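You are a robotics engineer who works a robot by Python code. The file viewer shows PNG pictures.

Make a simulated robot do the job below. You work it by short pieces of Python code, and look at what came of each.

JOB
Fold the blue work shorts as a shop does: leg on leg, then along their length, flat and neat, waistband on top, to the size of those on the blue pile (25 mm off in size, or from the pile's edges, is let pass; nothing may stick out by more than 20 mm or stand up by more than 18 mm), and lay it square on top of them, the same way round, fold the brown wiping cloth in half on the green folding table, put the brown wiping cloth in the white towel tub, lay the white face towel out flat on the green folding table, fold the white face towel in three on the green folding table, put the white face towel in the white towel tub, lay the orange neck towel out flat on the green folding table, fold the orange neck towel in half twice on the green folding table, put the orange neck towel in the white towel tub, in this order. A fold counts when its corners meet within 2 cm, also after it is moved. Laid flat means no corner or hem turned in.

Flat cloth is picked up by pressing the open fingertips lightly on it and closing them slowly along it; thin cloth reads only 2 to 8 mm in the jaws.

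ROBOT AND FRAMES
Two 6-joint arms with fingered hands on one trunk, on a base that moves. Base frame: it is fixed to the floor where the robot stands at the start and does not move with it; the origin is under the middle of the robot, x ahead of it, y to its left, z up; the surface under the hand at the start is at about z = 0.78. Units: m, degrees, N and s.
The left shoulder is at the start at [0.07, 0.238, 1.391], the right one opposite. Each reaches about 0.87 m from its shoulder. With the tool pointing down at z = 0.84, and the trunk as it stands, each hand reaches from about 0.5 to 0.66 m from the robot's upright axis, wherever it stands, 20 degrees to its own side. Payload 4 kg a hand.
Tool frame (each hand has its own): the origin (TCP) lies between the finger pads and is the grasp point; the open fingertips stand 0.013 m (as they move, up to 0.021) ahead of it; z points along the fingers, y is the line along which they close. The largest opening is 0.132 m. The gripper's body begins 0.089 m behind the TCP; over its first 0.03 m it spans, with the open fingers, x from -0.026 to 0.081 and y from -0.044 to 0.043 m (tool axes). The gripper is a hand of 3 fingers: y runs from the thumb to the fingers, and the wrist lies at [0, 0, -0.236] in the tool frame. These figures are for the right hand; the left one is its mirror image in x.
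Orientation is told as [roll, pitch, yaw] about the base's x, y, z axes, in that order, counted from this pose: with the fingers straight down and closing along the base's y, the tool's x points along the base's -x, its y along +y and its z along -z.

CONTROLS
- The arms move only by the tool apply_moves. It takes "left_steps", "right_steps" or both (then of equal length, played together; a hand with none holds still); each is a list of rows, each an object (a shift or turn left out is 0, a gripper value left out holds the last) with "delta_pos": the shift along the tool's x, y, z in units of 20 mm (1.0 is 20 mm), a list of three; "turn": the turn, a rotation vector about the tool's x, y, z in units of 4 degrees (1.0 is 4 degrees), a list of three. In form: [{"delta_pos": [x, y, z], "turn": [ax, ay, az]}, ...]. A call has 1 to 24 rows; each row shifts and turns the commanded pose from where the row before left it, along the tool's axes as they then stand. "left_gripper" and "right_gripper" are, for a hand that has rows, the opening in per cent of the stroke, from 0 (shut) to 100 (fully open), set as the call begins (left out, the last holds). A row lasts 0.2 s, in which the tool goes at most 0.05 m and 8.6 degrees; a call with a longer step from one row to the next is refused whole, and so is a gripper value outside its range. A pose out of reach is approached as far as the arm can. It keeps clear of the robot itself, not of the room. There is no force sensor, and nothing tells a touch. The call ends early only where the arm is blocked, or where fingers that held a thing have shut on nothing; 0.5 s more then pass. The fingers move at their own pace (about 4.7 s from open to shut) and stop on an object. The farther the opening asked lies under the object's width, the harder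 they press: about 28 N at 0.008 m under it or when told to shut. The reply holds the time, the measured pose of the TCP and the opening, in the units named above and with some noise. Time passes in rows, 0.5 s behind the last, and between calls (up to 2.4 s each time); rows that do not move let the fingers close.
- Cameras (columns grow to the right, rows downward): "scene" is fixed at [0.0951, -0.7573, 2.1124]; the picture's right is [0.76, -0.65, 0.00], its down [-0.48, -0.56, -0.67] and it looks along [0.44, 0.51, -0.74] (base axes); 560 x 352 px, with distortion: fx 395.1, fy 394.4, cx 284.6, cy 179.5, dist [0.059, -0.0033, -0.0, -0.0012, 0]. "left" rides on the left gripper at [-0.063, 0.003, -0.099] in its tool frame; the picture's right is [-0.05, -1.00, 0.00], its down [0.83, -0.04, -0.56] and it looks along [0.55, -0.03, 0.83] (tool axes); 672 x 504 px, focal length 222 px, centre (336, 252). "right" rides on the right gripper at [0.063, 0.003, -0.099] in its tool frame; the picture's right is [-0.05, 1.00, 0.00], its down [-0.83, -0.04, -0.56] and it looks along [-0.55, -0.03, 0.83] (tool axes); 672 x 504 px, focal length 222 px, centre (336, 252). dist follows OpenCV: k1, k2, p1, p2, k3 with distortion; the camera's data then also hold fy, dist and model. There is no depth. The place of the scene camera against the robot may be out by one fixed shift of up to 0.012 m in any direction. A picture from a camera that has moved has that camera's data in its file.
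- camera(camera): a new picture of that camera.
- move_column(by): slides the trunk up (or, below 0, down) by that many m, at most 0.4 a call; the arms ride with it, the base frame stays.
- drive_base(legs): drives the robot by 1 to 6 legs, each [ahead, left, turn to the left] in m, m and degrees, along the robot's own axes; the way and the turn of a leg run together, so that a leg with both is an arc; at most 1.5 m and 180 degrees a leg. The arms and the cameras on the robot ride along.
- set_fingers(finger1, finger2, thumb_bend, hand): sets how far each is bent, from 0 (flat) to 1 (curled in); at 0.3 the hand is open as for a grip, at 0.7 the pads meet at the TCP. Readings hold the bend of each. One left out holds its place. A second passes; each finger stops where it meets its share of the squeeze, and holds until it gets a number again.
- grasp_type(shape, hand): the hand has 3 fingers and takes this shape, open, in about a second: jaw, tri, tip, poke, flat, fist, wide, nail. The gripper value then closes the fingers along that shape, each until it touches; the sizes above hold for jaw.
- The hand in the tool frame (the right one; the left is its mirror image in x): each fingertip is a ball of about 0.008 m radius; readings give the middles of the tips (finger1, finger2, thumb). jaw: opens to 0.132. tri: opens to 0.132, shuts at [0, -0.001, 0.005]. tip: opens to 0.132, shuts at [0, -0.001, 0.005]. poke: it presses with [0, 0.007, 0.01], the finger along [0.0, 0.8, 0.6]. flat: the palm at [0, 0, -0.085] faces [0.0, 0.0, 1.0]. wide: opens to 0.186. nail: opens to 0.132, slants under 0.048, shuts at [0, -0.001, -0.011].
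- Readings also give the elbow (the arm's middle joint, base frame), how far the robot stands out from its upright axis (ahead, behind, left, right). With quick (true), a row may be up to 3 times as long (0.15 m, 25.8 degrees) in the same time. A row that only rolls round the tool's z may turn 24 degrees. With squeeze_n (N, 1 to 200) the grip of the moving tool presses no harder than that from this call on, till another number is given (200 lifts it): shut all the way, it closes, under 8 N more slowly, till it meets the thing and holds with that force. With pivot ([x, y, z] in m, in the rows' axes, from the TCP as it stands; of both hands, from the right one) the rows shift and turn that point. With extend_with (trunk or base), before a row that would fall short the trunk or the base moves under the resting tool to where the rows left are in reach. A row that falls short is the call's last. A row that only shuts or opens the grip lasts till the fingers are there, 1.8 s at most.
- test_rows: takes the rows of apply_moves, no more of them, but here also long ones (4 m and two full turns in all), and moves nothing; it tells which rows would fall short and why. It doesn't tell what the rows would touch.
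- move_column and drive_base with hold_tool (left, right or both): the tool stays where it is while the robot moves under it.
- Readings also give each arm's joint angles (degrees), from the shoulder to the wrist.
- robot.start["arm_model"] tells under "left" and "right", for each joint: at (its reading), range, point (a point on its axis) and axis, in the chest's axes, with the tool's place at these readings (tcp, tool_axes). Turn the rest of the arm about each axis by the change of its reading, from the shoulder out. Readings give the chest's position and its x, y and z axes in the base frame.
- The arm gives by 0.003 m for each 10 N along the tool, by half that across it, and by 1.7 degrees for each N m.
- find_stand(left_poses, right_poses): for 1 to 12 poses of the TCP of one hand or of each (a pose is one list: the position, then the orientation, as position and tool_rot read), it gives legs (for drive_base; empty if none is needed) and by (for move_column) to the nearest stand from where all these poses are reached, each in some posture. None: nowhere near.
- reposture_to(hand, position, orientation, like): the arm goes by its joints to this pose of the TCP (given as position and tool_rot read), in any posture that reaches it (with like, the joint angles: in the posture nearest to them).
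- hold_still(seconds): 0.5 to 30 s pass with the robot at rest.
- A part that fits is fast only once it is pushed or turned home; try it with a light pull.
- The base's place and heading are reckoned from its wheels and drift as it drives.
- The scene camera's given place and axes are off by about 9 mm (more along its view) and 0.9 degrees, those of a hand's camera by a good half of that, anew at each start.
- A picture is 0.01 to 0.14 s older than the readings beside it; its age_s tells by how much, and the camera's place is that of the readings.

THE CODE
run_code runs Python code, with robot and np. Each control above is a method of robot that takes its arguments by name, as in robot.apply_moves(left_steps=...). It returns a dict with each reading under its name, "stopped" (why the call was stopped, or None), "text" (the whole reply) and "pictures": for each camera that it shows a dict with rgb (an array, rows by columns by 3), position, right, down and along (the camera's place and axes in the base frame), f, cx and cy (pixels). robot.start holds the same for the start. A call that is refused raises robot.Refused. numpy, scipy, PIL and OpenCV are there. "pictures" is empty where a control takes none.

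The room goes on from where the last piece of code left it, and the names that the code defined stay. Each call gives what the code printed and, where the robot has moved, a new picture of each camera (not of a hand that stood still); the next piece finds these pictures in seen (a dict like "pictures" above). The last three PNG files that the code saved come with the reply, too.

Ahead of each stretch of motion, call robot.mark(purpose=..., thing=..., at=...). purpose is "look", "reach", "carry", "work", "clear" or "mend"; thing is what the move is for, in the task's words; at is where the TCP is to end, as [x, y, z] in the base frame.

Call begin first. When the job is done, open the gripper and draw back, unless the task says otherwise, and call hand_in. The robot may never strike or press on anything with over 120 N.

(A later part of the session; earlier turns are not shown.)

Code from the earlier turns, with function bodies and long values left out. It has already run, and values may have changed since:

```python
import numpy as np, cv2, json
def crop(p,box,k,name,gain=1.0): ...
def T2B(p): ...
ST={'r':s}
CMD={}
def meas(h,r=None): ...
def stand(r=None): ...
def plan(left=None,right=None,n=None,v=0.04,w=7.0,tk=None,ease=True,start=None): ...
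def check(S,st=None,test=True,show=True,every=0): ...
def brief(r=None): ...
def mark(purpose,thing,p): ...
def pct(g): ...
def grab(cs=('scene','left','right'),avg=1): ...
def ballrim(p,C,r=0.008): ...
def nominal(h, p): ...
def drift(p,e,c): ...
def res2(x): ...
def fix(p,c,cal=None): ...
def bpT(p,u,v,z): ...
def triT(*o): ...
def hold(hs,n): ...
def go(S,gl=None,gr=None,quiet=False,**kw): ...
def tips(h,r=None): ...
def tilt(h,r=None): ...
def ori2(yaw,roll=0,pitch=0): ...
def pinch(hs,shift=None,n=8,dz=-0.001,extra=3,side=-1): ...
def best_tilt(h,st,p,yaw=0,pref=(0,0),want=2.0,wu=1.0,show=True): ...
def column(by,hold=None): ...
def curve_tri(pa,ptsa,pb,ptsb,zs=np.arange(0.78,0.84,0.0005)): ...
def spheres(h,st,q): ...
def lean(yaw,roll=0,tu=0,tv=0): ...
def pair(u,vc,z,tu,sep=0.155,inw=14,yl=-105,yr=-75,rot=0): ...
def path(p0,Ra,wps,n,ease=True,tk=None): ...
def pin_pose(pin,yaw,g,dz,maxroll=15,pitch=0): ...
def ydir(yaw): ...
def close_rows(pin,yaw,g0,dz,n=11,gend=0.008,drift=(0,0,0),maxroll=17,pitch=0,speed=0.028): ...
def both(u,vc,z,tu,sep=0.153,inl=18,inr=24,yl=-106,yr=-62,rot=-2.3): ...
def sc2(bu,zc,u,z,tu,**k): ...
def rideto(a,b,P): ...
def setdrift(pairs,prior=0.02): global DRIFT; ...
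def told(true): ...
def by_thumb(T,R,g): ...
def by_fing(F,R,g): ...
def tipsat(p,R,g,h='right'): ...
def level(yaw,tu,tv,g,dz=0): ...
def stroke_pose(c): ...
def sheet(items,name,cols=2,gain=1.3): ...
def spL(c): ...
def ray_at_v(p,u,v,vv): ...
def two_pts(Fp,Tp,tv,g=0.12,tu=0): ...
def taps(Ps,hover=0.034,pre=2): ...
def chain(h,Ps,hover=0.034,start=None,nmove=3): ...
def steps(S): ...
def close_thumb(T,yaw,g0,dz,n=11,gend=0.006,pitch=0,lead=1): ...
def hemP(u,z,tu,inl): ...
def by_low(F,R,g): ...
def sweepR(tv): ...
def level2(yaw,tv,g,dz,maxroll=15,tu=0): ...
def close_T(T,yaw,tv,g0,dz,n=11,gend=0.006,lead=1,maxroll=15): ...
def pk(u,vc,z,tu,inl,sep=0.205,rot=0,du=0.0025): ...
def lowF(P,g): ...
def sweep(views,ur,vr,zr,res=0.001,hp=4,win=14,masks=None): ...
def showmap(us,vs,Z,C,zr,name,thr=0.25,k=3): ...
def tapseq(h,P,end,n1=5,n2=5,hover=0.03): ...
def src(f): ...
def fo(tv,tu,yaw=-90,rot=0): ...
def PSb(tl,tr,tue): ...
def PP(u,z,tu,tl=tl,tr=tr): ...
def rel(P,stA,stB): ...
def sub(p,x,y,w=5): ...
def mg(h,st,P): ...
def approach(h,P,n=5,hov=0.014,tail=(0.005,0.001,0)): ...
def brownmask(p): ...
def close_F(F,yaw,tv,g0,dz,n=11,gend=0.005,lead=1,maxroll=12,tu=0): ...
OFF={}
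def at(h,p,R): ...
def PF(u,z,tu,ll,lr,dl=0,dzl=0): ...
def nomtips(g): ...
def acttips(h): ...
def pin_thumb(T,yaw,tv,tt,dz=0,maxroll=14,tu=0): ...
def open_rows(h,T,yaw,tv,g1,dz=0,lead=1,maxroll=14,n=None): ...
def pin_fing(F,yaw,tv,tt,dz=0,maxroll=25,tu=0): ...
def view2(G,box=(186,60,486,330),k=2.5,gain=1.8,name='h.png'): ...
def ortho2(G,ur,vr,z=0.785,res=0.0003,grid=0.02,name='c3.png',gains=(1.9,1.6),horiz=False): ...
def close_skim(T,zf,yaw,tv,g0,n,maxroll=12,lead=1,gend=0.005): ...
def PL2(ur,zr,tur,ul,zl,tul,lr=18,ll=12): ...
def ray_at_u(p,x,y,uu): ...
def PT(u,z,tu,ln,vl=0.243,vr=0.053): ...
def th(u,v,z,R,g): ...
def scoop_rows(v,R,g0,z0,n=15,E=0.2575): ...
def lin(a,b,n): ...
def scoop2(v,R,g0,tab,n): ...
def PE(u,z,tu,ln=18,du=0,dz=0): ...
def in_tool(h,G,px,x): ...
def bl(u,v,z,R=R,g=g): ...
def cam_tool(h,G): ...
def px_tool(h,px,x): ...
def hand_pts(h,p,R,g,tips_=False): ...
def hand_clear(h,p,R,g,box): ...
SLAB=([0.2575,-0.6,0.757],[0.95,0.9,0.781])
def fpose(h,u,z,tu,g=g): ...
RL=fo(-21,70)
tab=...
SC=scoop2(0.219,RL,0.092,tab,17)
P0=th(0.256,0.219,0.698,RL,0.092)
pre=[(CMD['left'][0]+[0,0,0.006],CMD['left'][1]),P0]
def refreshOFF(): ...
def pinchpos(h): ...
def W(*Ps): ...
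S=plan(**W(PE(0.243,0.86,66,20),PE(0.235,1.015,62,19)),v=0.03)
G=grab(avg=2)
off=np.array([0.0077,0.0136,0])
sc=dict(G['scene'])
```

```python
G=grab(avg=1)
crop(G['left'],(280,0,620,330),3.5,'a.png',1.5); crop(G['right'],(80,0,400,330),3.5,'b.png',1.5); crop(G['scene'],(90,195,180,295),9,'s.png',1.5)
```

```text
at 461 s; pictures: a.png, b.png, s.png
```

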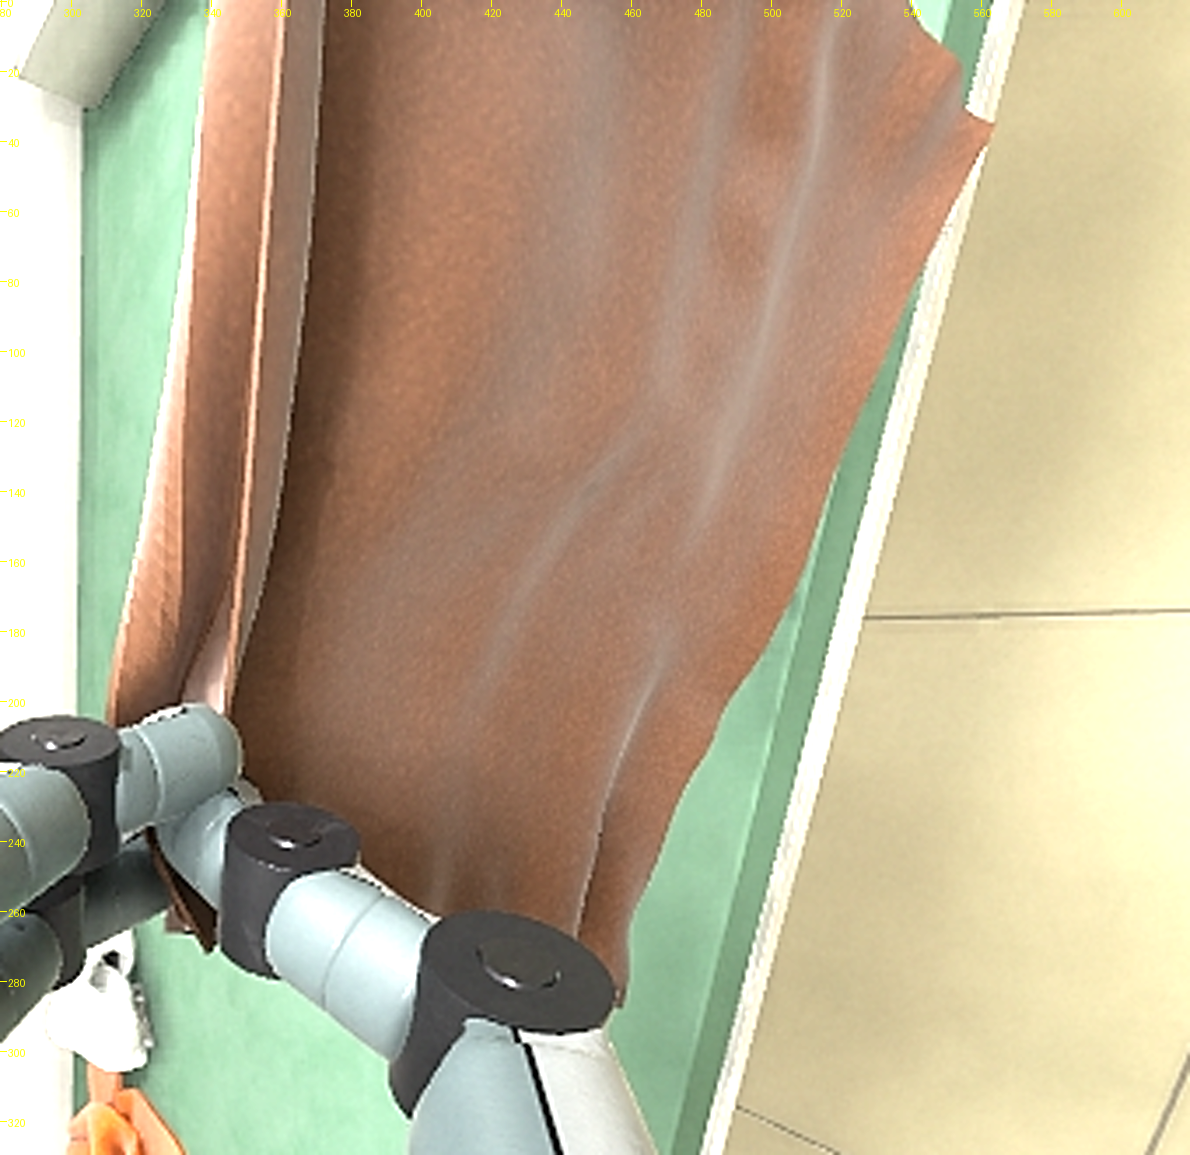

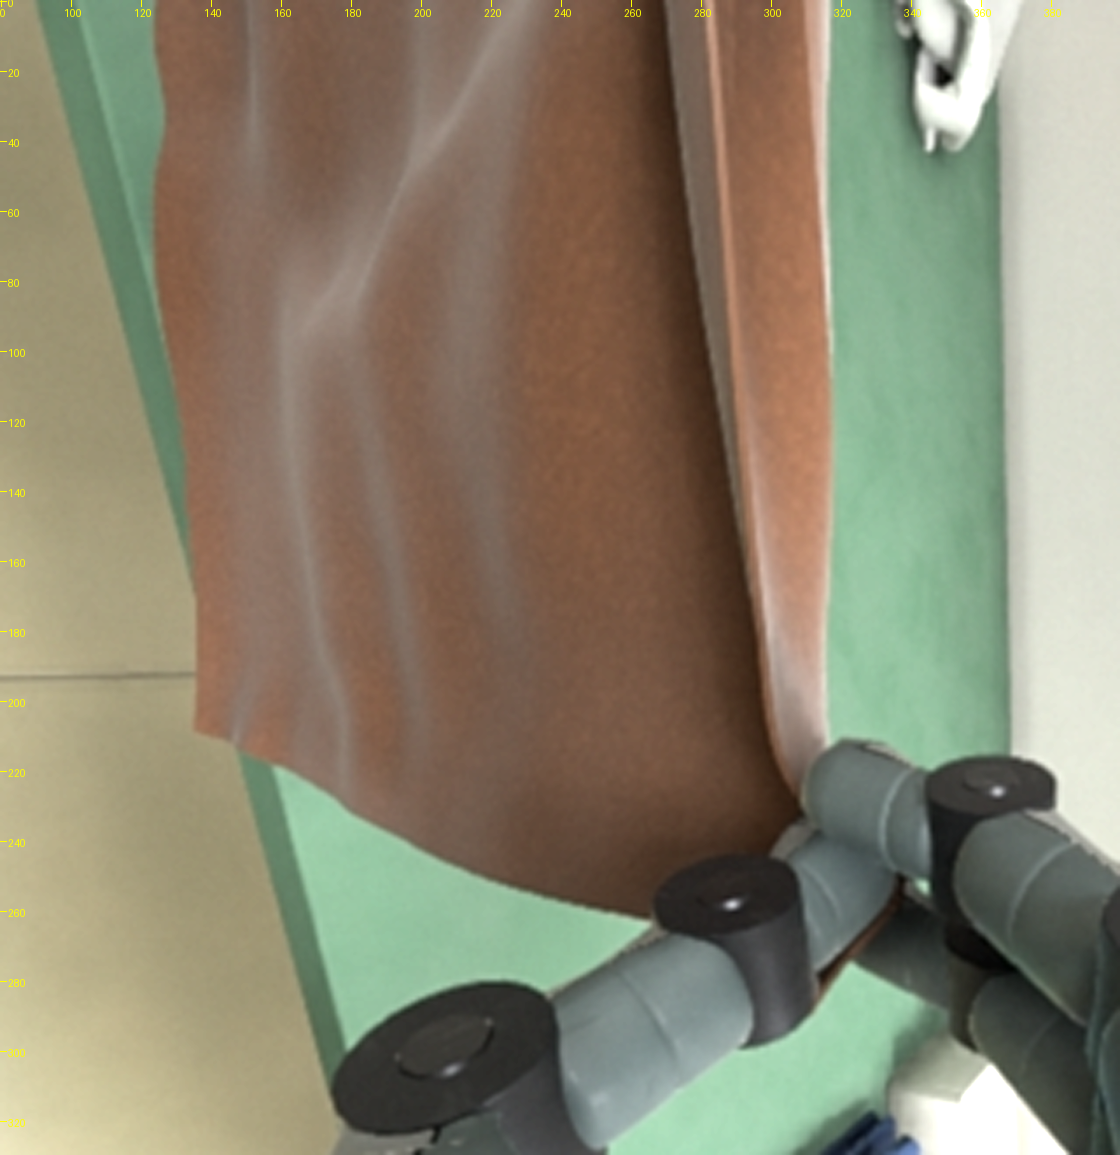

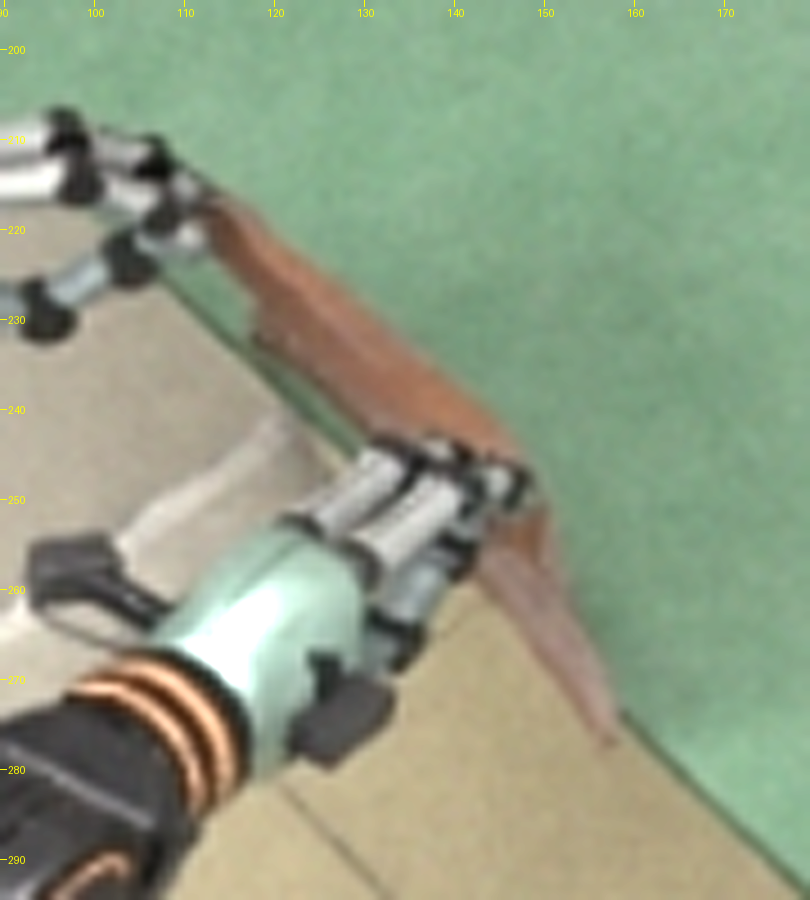

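```python
brief()
sc=dict(G['scene']); sc['position']=sc['position']+T2B(off)
print('R corner',triT((G['right'],135.3,208.5),(G['left'],564,35)), triT((G['right'],135.3,208.5),(sc,157.5,277.5)))
print('L corner',triT((G['left'],457.5,287),(sc,117.5,232.5)))
for z in(0.785,0.79,0.80,0.81,0.82,0.84): print(z,bpT(G['left'],457.5,287,z).round(4),bpT(sc,117.5,232.5,z).round(4))
# hem curve
hl=[(564,35),(545,70),(534,100),(520,135),(505,172),(488,202),(474,228),(461,258),(458,285)]
hr=[(135.3,208.5),(135.5,170),(131,130),(126,90),(123.5,55),(126,30),(123.5,2)]
zs=np.arange(0.775,0.87,0.0005)
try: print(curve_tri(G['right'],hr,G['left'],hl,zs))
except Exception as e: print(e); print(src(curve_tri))
for x in(0,0.01,0.02): print('left flap tips',in_tool('left',G,(339,271.5),x),in_tool('left',G,(327,265.5),x))
```

```text
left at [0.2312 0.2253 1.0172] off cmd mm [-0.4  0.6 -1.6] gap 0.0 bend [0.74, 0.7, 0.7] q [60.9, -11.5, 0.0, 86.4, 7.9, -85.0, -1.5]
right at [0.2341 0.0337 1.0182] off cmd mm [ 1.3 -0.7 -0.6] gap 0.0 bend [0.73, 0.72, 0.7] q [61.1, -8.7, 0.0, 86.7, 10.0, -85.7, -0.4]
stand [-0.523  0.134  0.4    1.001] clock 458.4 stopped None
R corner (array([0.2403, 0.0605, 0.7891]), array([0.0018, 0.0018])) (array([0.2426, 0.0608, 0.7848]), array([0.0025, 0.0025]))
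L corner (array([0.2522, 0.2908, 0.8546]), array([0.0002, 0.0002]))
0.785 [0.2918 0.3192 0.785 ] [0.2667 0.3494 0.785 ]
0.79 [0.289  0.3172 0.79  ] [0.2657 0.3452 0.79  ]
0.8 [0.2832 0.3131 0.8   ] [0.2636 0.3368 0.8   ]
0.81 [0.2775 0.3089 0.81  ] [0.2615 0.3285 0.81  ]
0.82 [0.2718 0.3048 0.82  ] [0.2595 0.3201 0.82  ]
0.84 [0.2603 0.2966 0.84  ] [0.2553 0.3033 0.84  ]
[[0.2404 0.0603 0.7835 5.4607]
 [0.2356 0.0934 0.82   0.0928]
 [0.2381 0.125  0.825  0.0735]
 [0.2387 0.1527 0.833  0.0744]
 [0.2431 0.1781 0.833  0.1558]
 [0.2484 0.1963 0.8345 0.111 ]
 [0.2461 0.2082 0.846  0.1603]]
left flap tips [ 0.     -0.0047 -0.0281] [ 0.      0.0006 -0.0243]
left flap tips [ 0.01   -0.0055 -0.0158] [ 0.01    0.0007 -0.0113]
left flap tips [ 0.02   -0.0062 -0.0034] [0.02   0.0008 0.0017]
at 461 s; pictures: none, as the robot has not moved
```

```python
vL,vR=0.229,0.049
A=PE(0.218,1.012,56,19,du=0,dz=-0.03)
B=PE(0.220,0.958,56,19,du=-0.002,dz=-0.052)
C=PE(0.29,0.953,64,19,du=-0.003,dz=-0.052)
D=PE(0.36,0.925,72,19,du=-0.008,dz=-0.054)
S1=plan(**W(A,B),v=0.016); check(S1); print(steps(S1))
S2=plan(**W(C,D),v=0.02,start={h:B[h] for h in B})
S={h:S1[h]+S2[h] for h in S1}
ok=check(S); print(steps(S))
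if ok:
    mark('mend','brown wiping cloth',S['right'][-1][0])
    go(S)
    G=grab(avg=1)
    sheet([G['left']['rgb'],G['right']['rgb']],'h.png',gain=1.3)
    crop(G['scene'],(90,190,230,310),7,'s.png',1.3)
```

```text
rows 11 tight: {'left j2': (6.786, 10), 'right j2': (7.962, 10)}
every row is in reach
{'left': (np.float64(0.015), np.float64(1.6)), 'right': (np.float64(0.012), np.float64(1.6))}
rows 21 tight: {'left j2': (6.786, 10), 'right j2': (7.962, 10)}
every row is in reach
{'left': (np.float64(0.018), np.float64(2.2)), 'right': (np.float64(0.019), np.float64(2.2))}
left at [0.3485 0.2319 0.8722] off cmd mm [ 0.6  1.2 -1.9] gap 0.0 bend [0.74, 0.7, 0.7] q [57.3, -7.4, 0.0, 54.3, 19.1, -41.2, -16.7]
right at [0.3586 0.0464 0.9262] off cmd mm [ 1.5 -1.  -2.2] gap 0.0 bend [0.73, 0.72, 0.7] q [63.8, -7.3, 0.0, 52.1, 15.8, -45.1, -12.1]
stand [-0.522  0.134  0.4    1.001] clock 465.3 stopped None
at 465 s; pictures: scene, right, left, h.png, s.png
```

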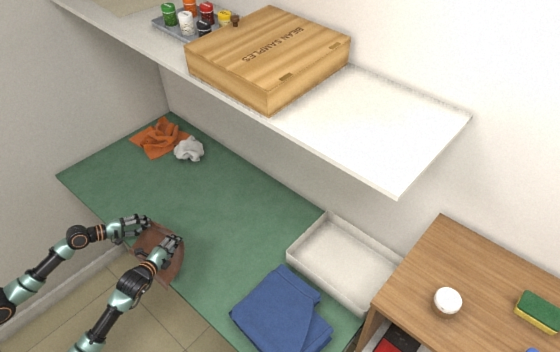

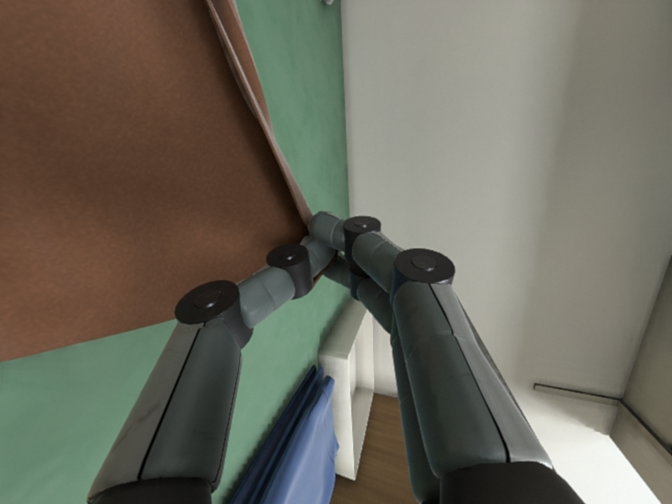

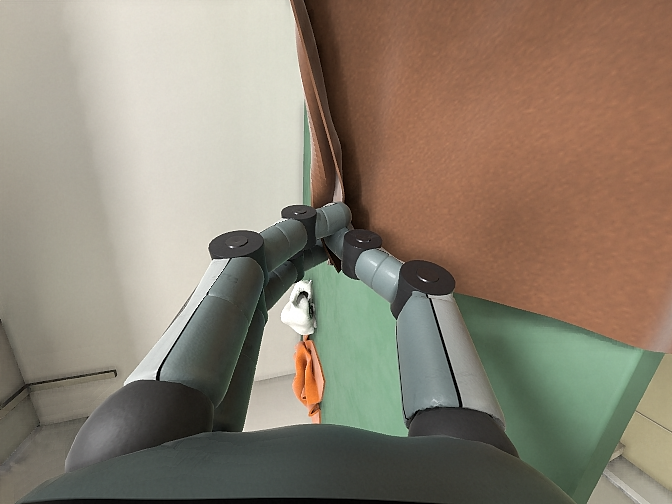

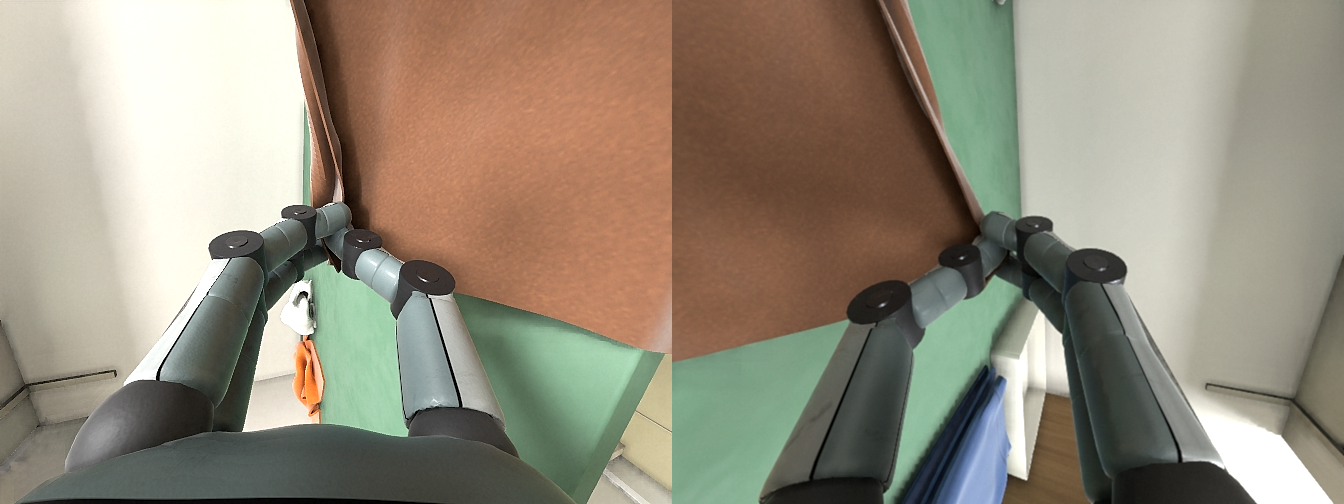

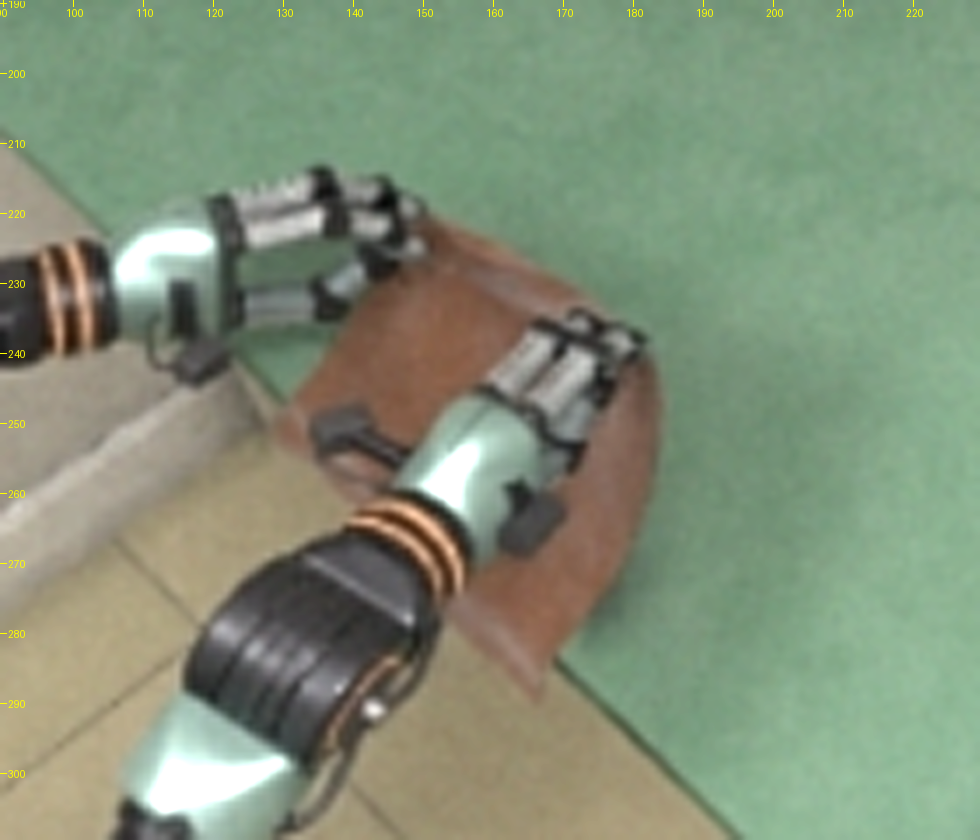

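```python
sc=dict(G['scene']); sc['position']=sc['position']+T2B(off)
print('side edges at table edge',bpT(sc,168.5,283.5,0.783).round(4),bpT(sc,131.5,246.5,0.783).round(4),bpT(G['left'],640,348,0.783).round(4))
for nm,px in(('R',(166.5,289.7)),('L',(128.3,252))):
    for z in(0.78,0.77,0.76,0.75,0.74): print(nm,bpT(sc,*px,z).round(4))
```

```text
side edges at table edge [0.2561 0.0124 0.783 ] [0.2637 0.2515 0.783 ] [0.2649 0.2555 0.783 ]
R [ 0.2367 -0.0002  0.78  ]
R [0.2385 0.0056 0.77  ]
R [0.2403 0.0114 0.76  ]
R [0.2422 0.0171 0.75  ]
R [0.244  0.0229 0.74  ]
L [0.2415 0.2417 0.78  ]
L [0.2434 0.2492 0.77  ]
L [0.2452 0.2568 0.76  ]
L [0.2471 0.2644 0.75  ]
L [0.249  0.2719 0.74  ]
at 465 s; pictures: none, as the robot has not moved
```

```python
st=stand()
for tu,u in((72,0.362),(66,0.355),(60,0.345),(55,0.335)):
    for z in(0.81,0.82,0.83,0.84):
        P=PE(u,z,tu,19)
        print(tu,u,z,[round(hand_clear('right',*P['right'],g,SLAB),3) for g in(0,0.03)],mg('right',st,P['right']),mg('left',st,P['left']))
```

```text
72 0.362 0.81 [0.0, -0.013] ([13.0, 28.0, 84.0], 0.046) ([13.0, 28.0, 84.0], 0.047)
72 0.362 0.82 [0.01, -0.003] ([13.0, 30.0, 83.0], 0.056) ([13.0, 29.0, 83.0], 0.056)
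72 0.362 0.83 [0.02, 0.007] ([13.0, 31.0, 82.0], 0.065) ([13.0, 30.0, 82.0], 0.065)
72 0.362 0.84 [0.03, 0.017] ([13.0, 32.0, 80.0], 0.074) ([13.0, 31.0, 80.0], 0.075)
66 0.355 0.81 [0.006, -0.006] ([13.0, 30.0, 77.0], 0.061) ([13.0, 29.0, 76.0], 0.062)
66 0.355 0.82 [0.016, 0.004] ([13.0, 31.0, 75.0], 0.071) ([13.0, 30.0, 75.0], 0.071)
66 0.355 0.83 [0.026, 0.014] ([13.0, 32.0, 74.0], 0.08) ([13.0, 31.0, 74.0], 0.081)
66 0.355 0.84 [0.036, 0.024] ([13.0, 32.0, 73.0], 0.09) ([13.0, 32.0, 73.0], 0.09)
60 0.345 0.81 [0.011, 0.0] ([13.0, 31.0, 69.0], 0.076) ([13.0, 31.0, 68.0], 0.077)
60 0.345 0.82 [0.021, 0.01] ([13.0, 32.0, 67.0], 0.086) ([14.0, 31.0, 67.0], 0.086)
60 0.345 0.83 [0.031, 0.02] ([13.0, 32.0, 66.0], 0.095) ([14.0, 32.0, 66.0], 0.096)
60 0.345 0.84 [0.041, 0.03] ([13.0, 33.0, 65.0], 0.105) ([14.0, 32.0, 65.0], 0.105)
55 0.335 0.81 [0.016, 0.006] ([13.0, 32.0, 62.0], 0.088) ([14.0, 31.0, 62.0], 0.089)
55 0.335 0.82 [0.026, 0.016] ([13.0, 32.0, 61.0], 0.098) ([14.0, 32.0, 61.0], 0.098)
55 0.335 0.83 [0.036, 0.026] ([14.0, 33.0, 60.0], 0.107) ([14.0, 32.0, 60.0], 0.108)
55 0.335 0.84 [0.046, 0.036] ([14.0, 33.0, 59.0], 0.117) ([14.0, 32.0, 59.0], 0.118)
at 465 s; pictures: none, as the robot has not moved
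```

```python
D2=PE(0.366,0.88,73,19,du=-0.004,dz=-0.032)
D3=PE(0.364,0.828,69,19,du=0,dz=-0.003)
S=plan(**W(D2,D3),v=0.02)
ok=check(S); print(steps(S))
go(S,quiet=True)
# open: thumb stays, hand rises
So={}
for h,sg in(('left',-1),('right',1)):
    p,R=CMD[h]; T=p+R@acttips(h)[2]
    So[h]=[by_thumb(T+[0,0,0.001*i],R,min(0.05,0.0056*(i+0.2))) for i in range(6)]
go(So,gl=pct(0.055),gr=pct(0.055),quiet=True)
RL=fo(-21,68); RR=fo(19,68)
vt={'left':0.229,'right':0.036}; RH={'left':RL,'right':RR}
Wp={h:[th(0.335,vt[h],0.852,RH[h],0.05),th(0.25,vt[h],0.83,RH[h],0.055),th(0.208,vt[h],0.785,RH[h],0.055),th(0.212,vt[h],0.738,RH[h],0.055)] for h in vt}
S=plan(**Wp,v=0.022)
ok=check(S); print(steps(S), [min(hand_clear(h,*P,0.055,SLAB) for P in S[h]) for h in S])
if ok:
    mark('mend','brown wiping cloth',S['right'][-1][0])
    go(S)
    G=grab(avg=2)
    view2(G,box=(136,0,536,400),k=2,gain=1.5)
    crop(G['scene'],(90,190,230,310),7,'s.png',1.3)
```

```text
rows 7 tight: {}
every row is in reach
{'left': (np.float64(0.009), np.float64(1.3)), 'right': (np.float64(0.019), np.float64(1.3))}
rows 17 tight: {'left j2': (2.875, 14), 'right j2': (2.486, 14)}
every row is in reach
{'left': (np.float64(0.022), np.float64(0.7)), 'right': (np.float64(0.021), np.float64(0.3))} [0.03165118245281963, 0.03265145918882281]
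left at [0.2232 0.2314 0.771 ] off cmd mm [ 1.2  1.  -1.8] gap 0.0547 bend [0.53, 0.53, 0.53] q [28.4, -9.7, 0.0, 88.8, 17.5, -52.4, -17.9]
right at [0.2229 0.0343 0.7718] off cmd mm [ 0.9 -0.4 -1. ] gap 0.0547 bend [0.53, 0.53, 0.53] q [27.7, -9.3, 0.0, 90.6, 14.6, -52.7, -14.9]
stand [-0.523  0.134  0.4    1.001] clock 476.7 stopped None
at 477 s; pictures: scene, right, left, h.png, s.png
```

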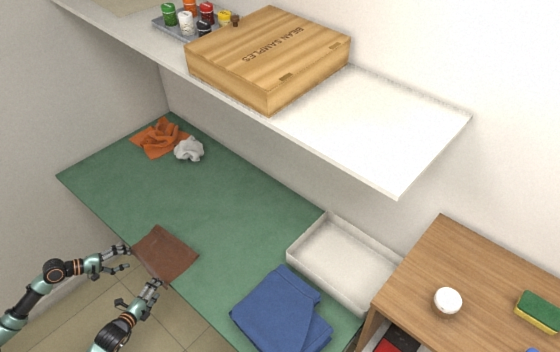

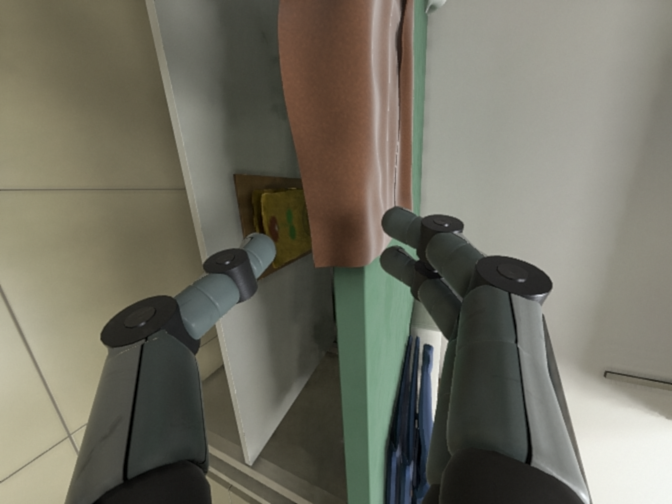

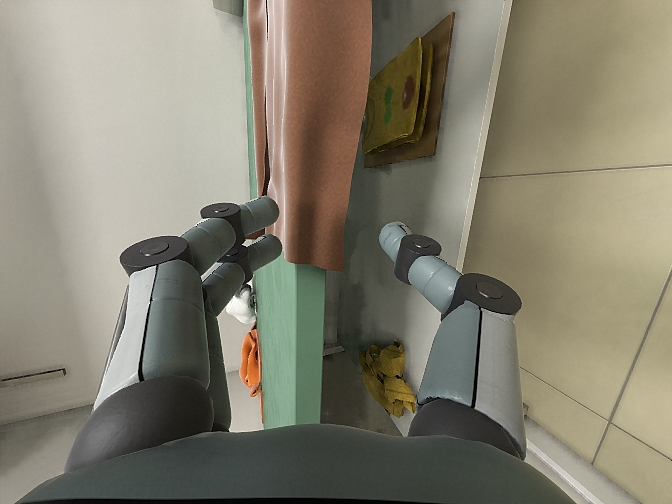

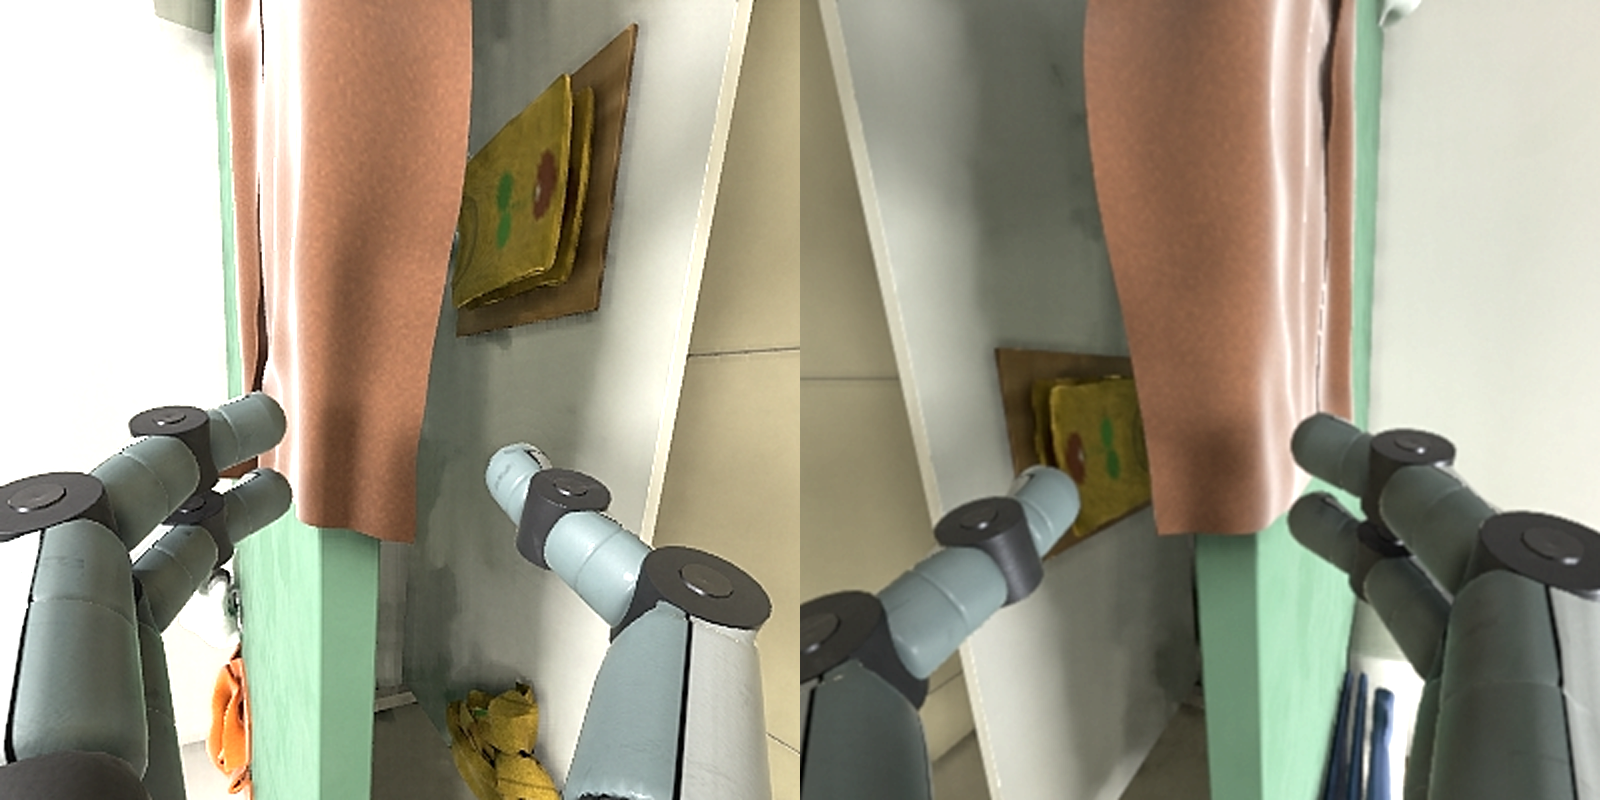

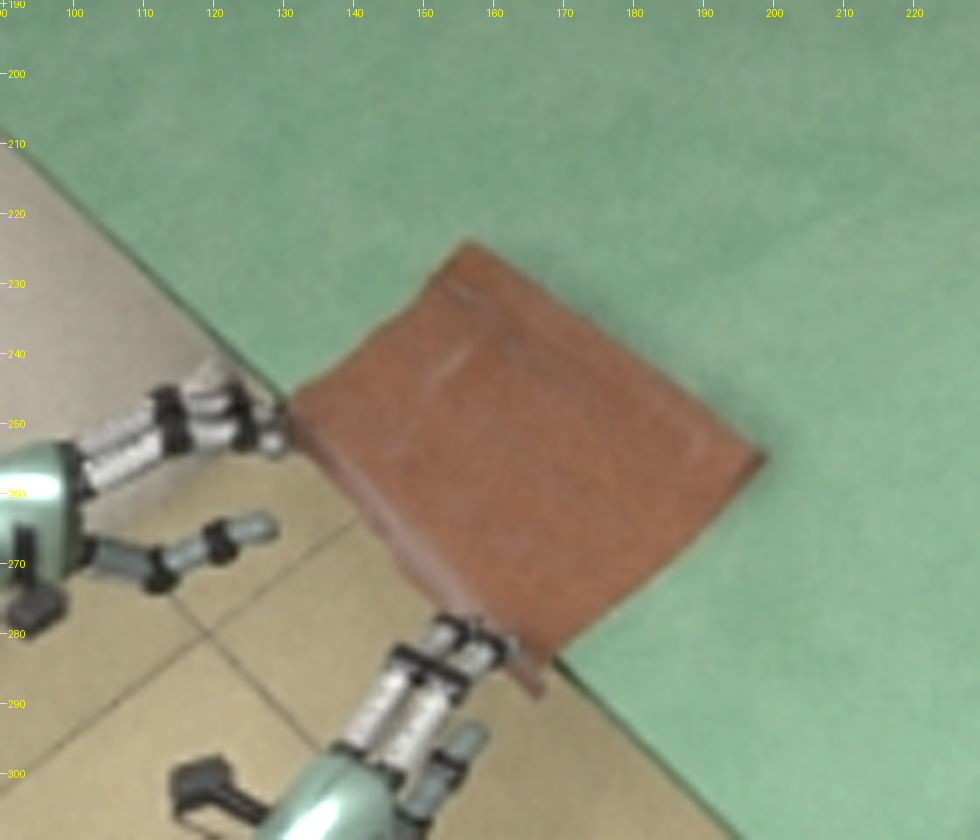

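```python
sc=dict(G['scene']); sc['position']=sc['position']+T2B(off)
print('R',triT((G['right'],314.5,267),(sc,166.5,289.3)))
for uu in(0.235,0.24,0.245,0.25,0.255):
    print(uu,'R',ray_at_u(G['right'],314.5,267,uu),'L',ray_at_u(G['left'],343.5,271,uu))
print('table edge R',ray_at_u(G['right'],364,268,0.2575),ray_at_u(G['right'],335,268,0.2575),'L',ray_at_u(G['left'],297,265,0.2575),ray_at_u(G['left'],325,270,0.2575))
# hem, seen by both
hl=[(343.5,271),(344,225),(352,170),(362,130),(368,80),(372,30),(372,2)]
hr=[(314.5,267),(311,235),(303,185),(293,130),(283,80),(279,40),(279.5,2)]
for x,y in hl: print('L',ray_at_u(G['left'],x,y,0.245),ray_at_u(G['left'],x,y,0.253))
for x,y in hr: print('R',ray_at_u(G['right'],x,y,0.245),ray_at_u(G['right'],x,y,0.253))
```

```text
R (array([0.2429, 0.0182, 0.7494]), array([0.0006, 0.0006]))
0.235 R [0.235  0.0207 0.7536] L [0.235  0.2551 0.7559]
0.24 R [0.24   0.0188 0.7506] L [0.24   0.2568 0.7534]
0.245 R [0.245  0.017  0.7477] L [0.245  0.2586 0.751 ]
0.25 R [0.25   0.0151 0.7448] L [0.25   0.2604 0.7486]
0.255 R [0.255  0.0132 0.7419] L [0.255  0.2622 0.7462]
table edge R [0.2575 0.0145 0.778 ] [0.2575 0.0128 0.7569] L [0.2575 0.2558 0.7803] [0.2575 0.2611 0.7598]
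L [0.245  0.2586 0.751 ] [0.253  0.2615 0.7471]
L [0.245  0.2272 0.7524] [0.253  0.2281 0.7486]
L [0.245  0.193  0.7489] [0.253  0.1919 0.7449]
L [0.245  0.1696 0.7436] [0.253  0.167  0.7393]
L [0.245  0.1428 0.7418] [0.253  0.1385 0.7373]
L [0.245  0.1183 0.7413] [0.253  0.1126 0.7369]
L [0.245  0.106  0.7425] [0.253  0.0995 0.7381]
R [0.245  0.017  0.7477] [0.253  0.0139 0.7431]
R [0.245  0.0385 0.7472] [0.253  0.0369 0.7425]
R [0.245  0.0694 0.7447] [0.253  0.0698 0.7399]
R [0.245  0.1003 0.7415] [0.253  0.1027 0.7364]
R [0.245  0.126  0.7381] [0.253  0.1302 0.7329]
R [0.245  0.1445 0.7382] [0.253  0.1498 0.7329]
R [0.245  0.1599 0.7409] [0.253  0.1663 0.7358]
at 477 s; pictures: none, as the robot has not moved
```

```python
vt={'left':0.2365,'right':0.038}
tab=[(0.064,0.257,0.729),(0.05,0.254,0.741),(0.04,0.2495,0.750),(0.03,0.2455,0.758),(0.018,0.2395,0.766),(0.004,0.2335,0.773)]
S=plan(**{h:[th(0.228,vt[h],0.727,RH[h],0.064),th(0.257,vt[h],0.728,RH[h],0.064)] for h in vt},n=5)
SC={h:scoop2(vt[h],RH[h],0.064,tab,12) for h in vt}
for h in SC: SC[h]+=[SC[h][-1]]*2
ok=check({h:S[h]+SC[h] for h in S}); print([min(hand_clear(h,*P,0.064,SLAB) for P in S[h]) for h in S])
if ok:
    mark('reach','brown wiping cloth',SC['right'][-1][0])
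    go(S,gl=pct(0.064),gr=pct(0.064),quiet=True)
    go(SC,gl=0,gr=0)
    G=grab(avg=2); view2(G,box=(186,60,486,330),k=2.5,gain=1.5)
    refreshOFF(); print(pinchpos('left'),pinchpos('right'))
```

```text
rows 19 tight: {'left j2': (4.06, 0), 'right j2': (3.05, 0)}
every row is in reach
[0.02041328025023398, 0.02047478460010961]
left at [0.2355 0.2385 0.7824] off cmd mm [ 1.6  0.6 -1.7] gap 0.0 bend [0.71, 0.71, 0.7] q [31.3, -8.3, 0.0, 86.6, 18.6, -52.8, -17.2]
right at [0.2347 0.0366 0.783 ] off cmd mm [ 0.8 -0.1 -1.2] gap 0.0 bend [0.71, 0.71, 0.7] q [30.5, -9.3, 0.0, 88.2, 14.2, -52.9, -14.2]
stand [-0.523  0.134  0.4    1.001] clock 481.6 stopped None
[0.2397 0.2367 0.7815] [0.2391 0.0382 0.7815]
at 482 s; pictures: scene, right, left, h.png
```

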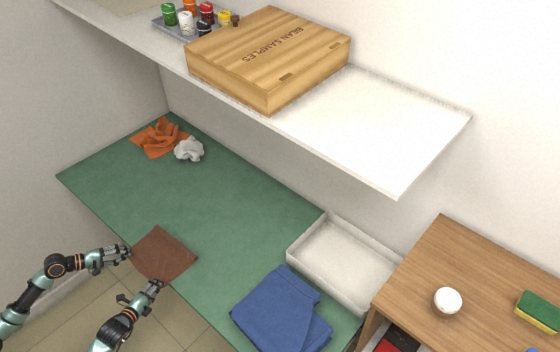

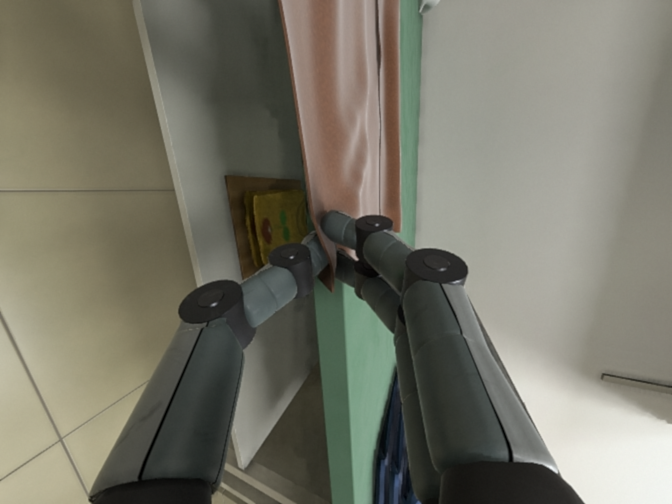

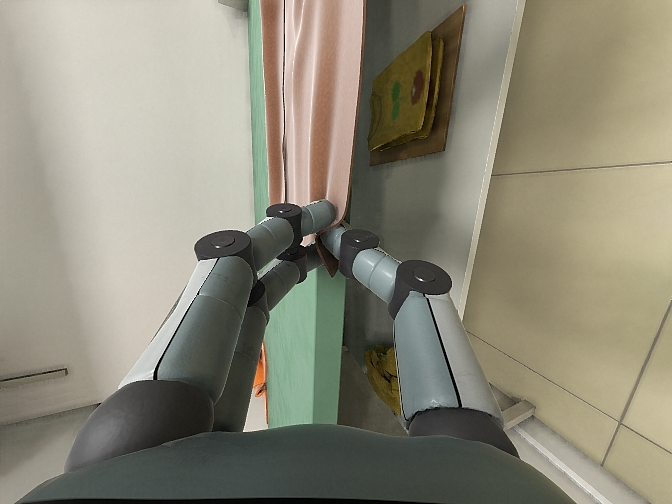

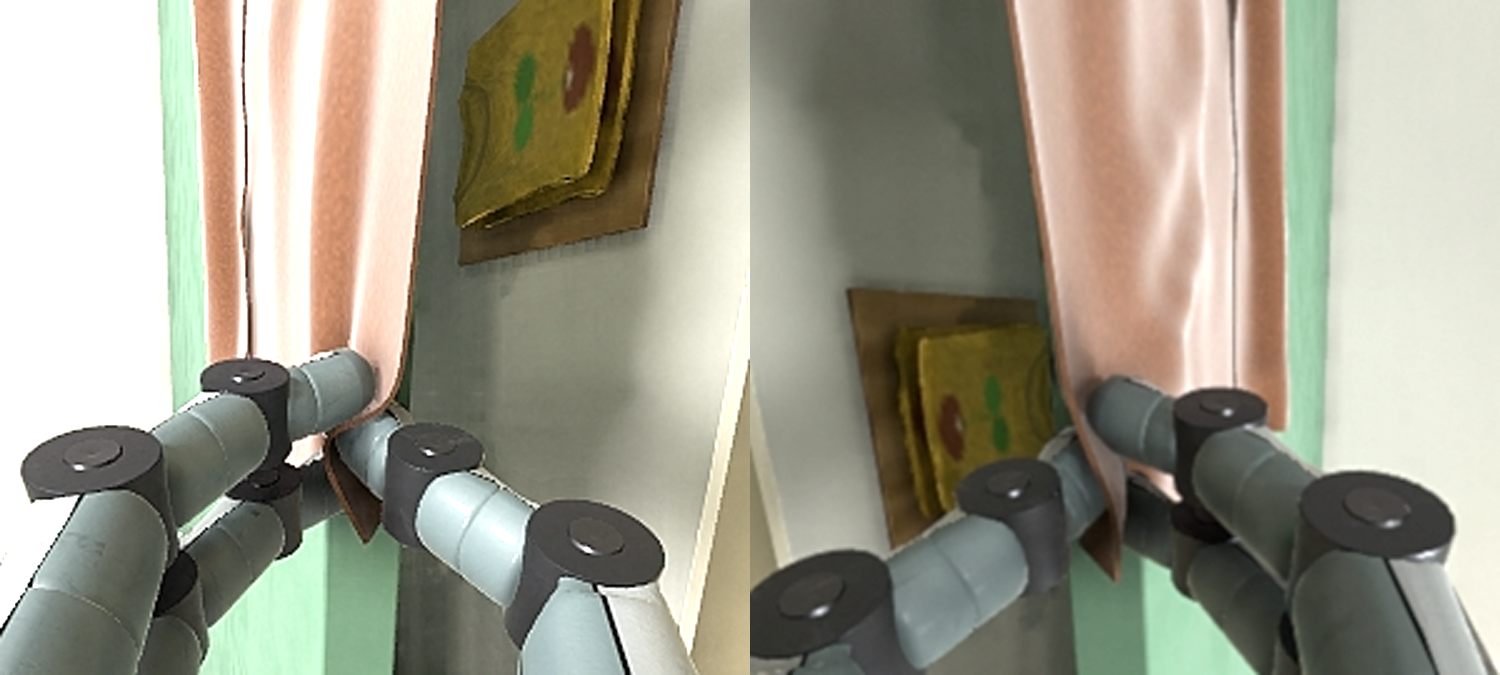

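```python
vL,vR=0.2375,0.0375
S=plan(**W(PE(0.24,0.87,64,20),PE(0.226,1.022,57,19)),v=0.028)
ok=check(S); print(steps(S))
mark('work','brown wiping cloth',S['right'][-1][0])
go(S)
G=grab(avg=1)
crop(G['left'],(280,0,620,330),3,'a.png',1.5); crop(G['right'],(60,0,400,330),3,'b.png',1.5); crop(G['scene'],(85,195,185,305),8,'s.png',1.5)
```

```text
rows 12 tight: {'left j2': (5.54, 0), 'right j2': (3.948, 0)}
every row is in reach
{'left': (np.float64(0.027), np.float64(1.3)), 'right': (np.float64(0.027), np.float64(1.3))}
left at [0.2226 0.2394 1.0229] off cmd mm [ 0.5  0.3 -0.8] gap 0.0 bend [0.71, 0.71, 0.7] q [64.4, -9.0, 0.0, 84.7, 10.6, -91.5, 0.9]
right at [0.2228 0.0353 1.0233] off cmd mm [ 0.8 -0.6 -1. ] gap 0.0 bend [0.71, 0.71, 0.7] q [64.3, -8.6, 0.0, 85.3, 10.4, -92.1, 1.7]
stand [-0.523  0.134  0.4    1.001] clock 484.5 stopped None
at 485 s; pictures: scene, right, left, a.png, b.png, s.png
```

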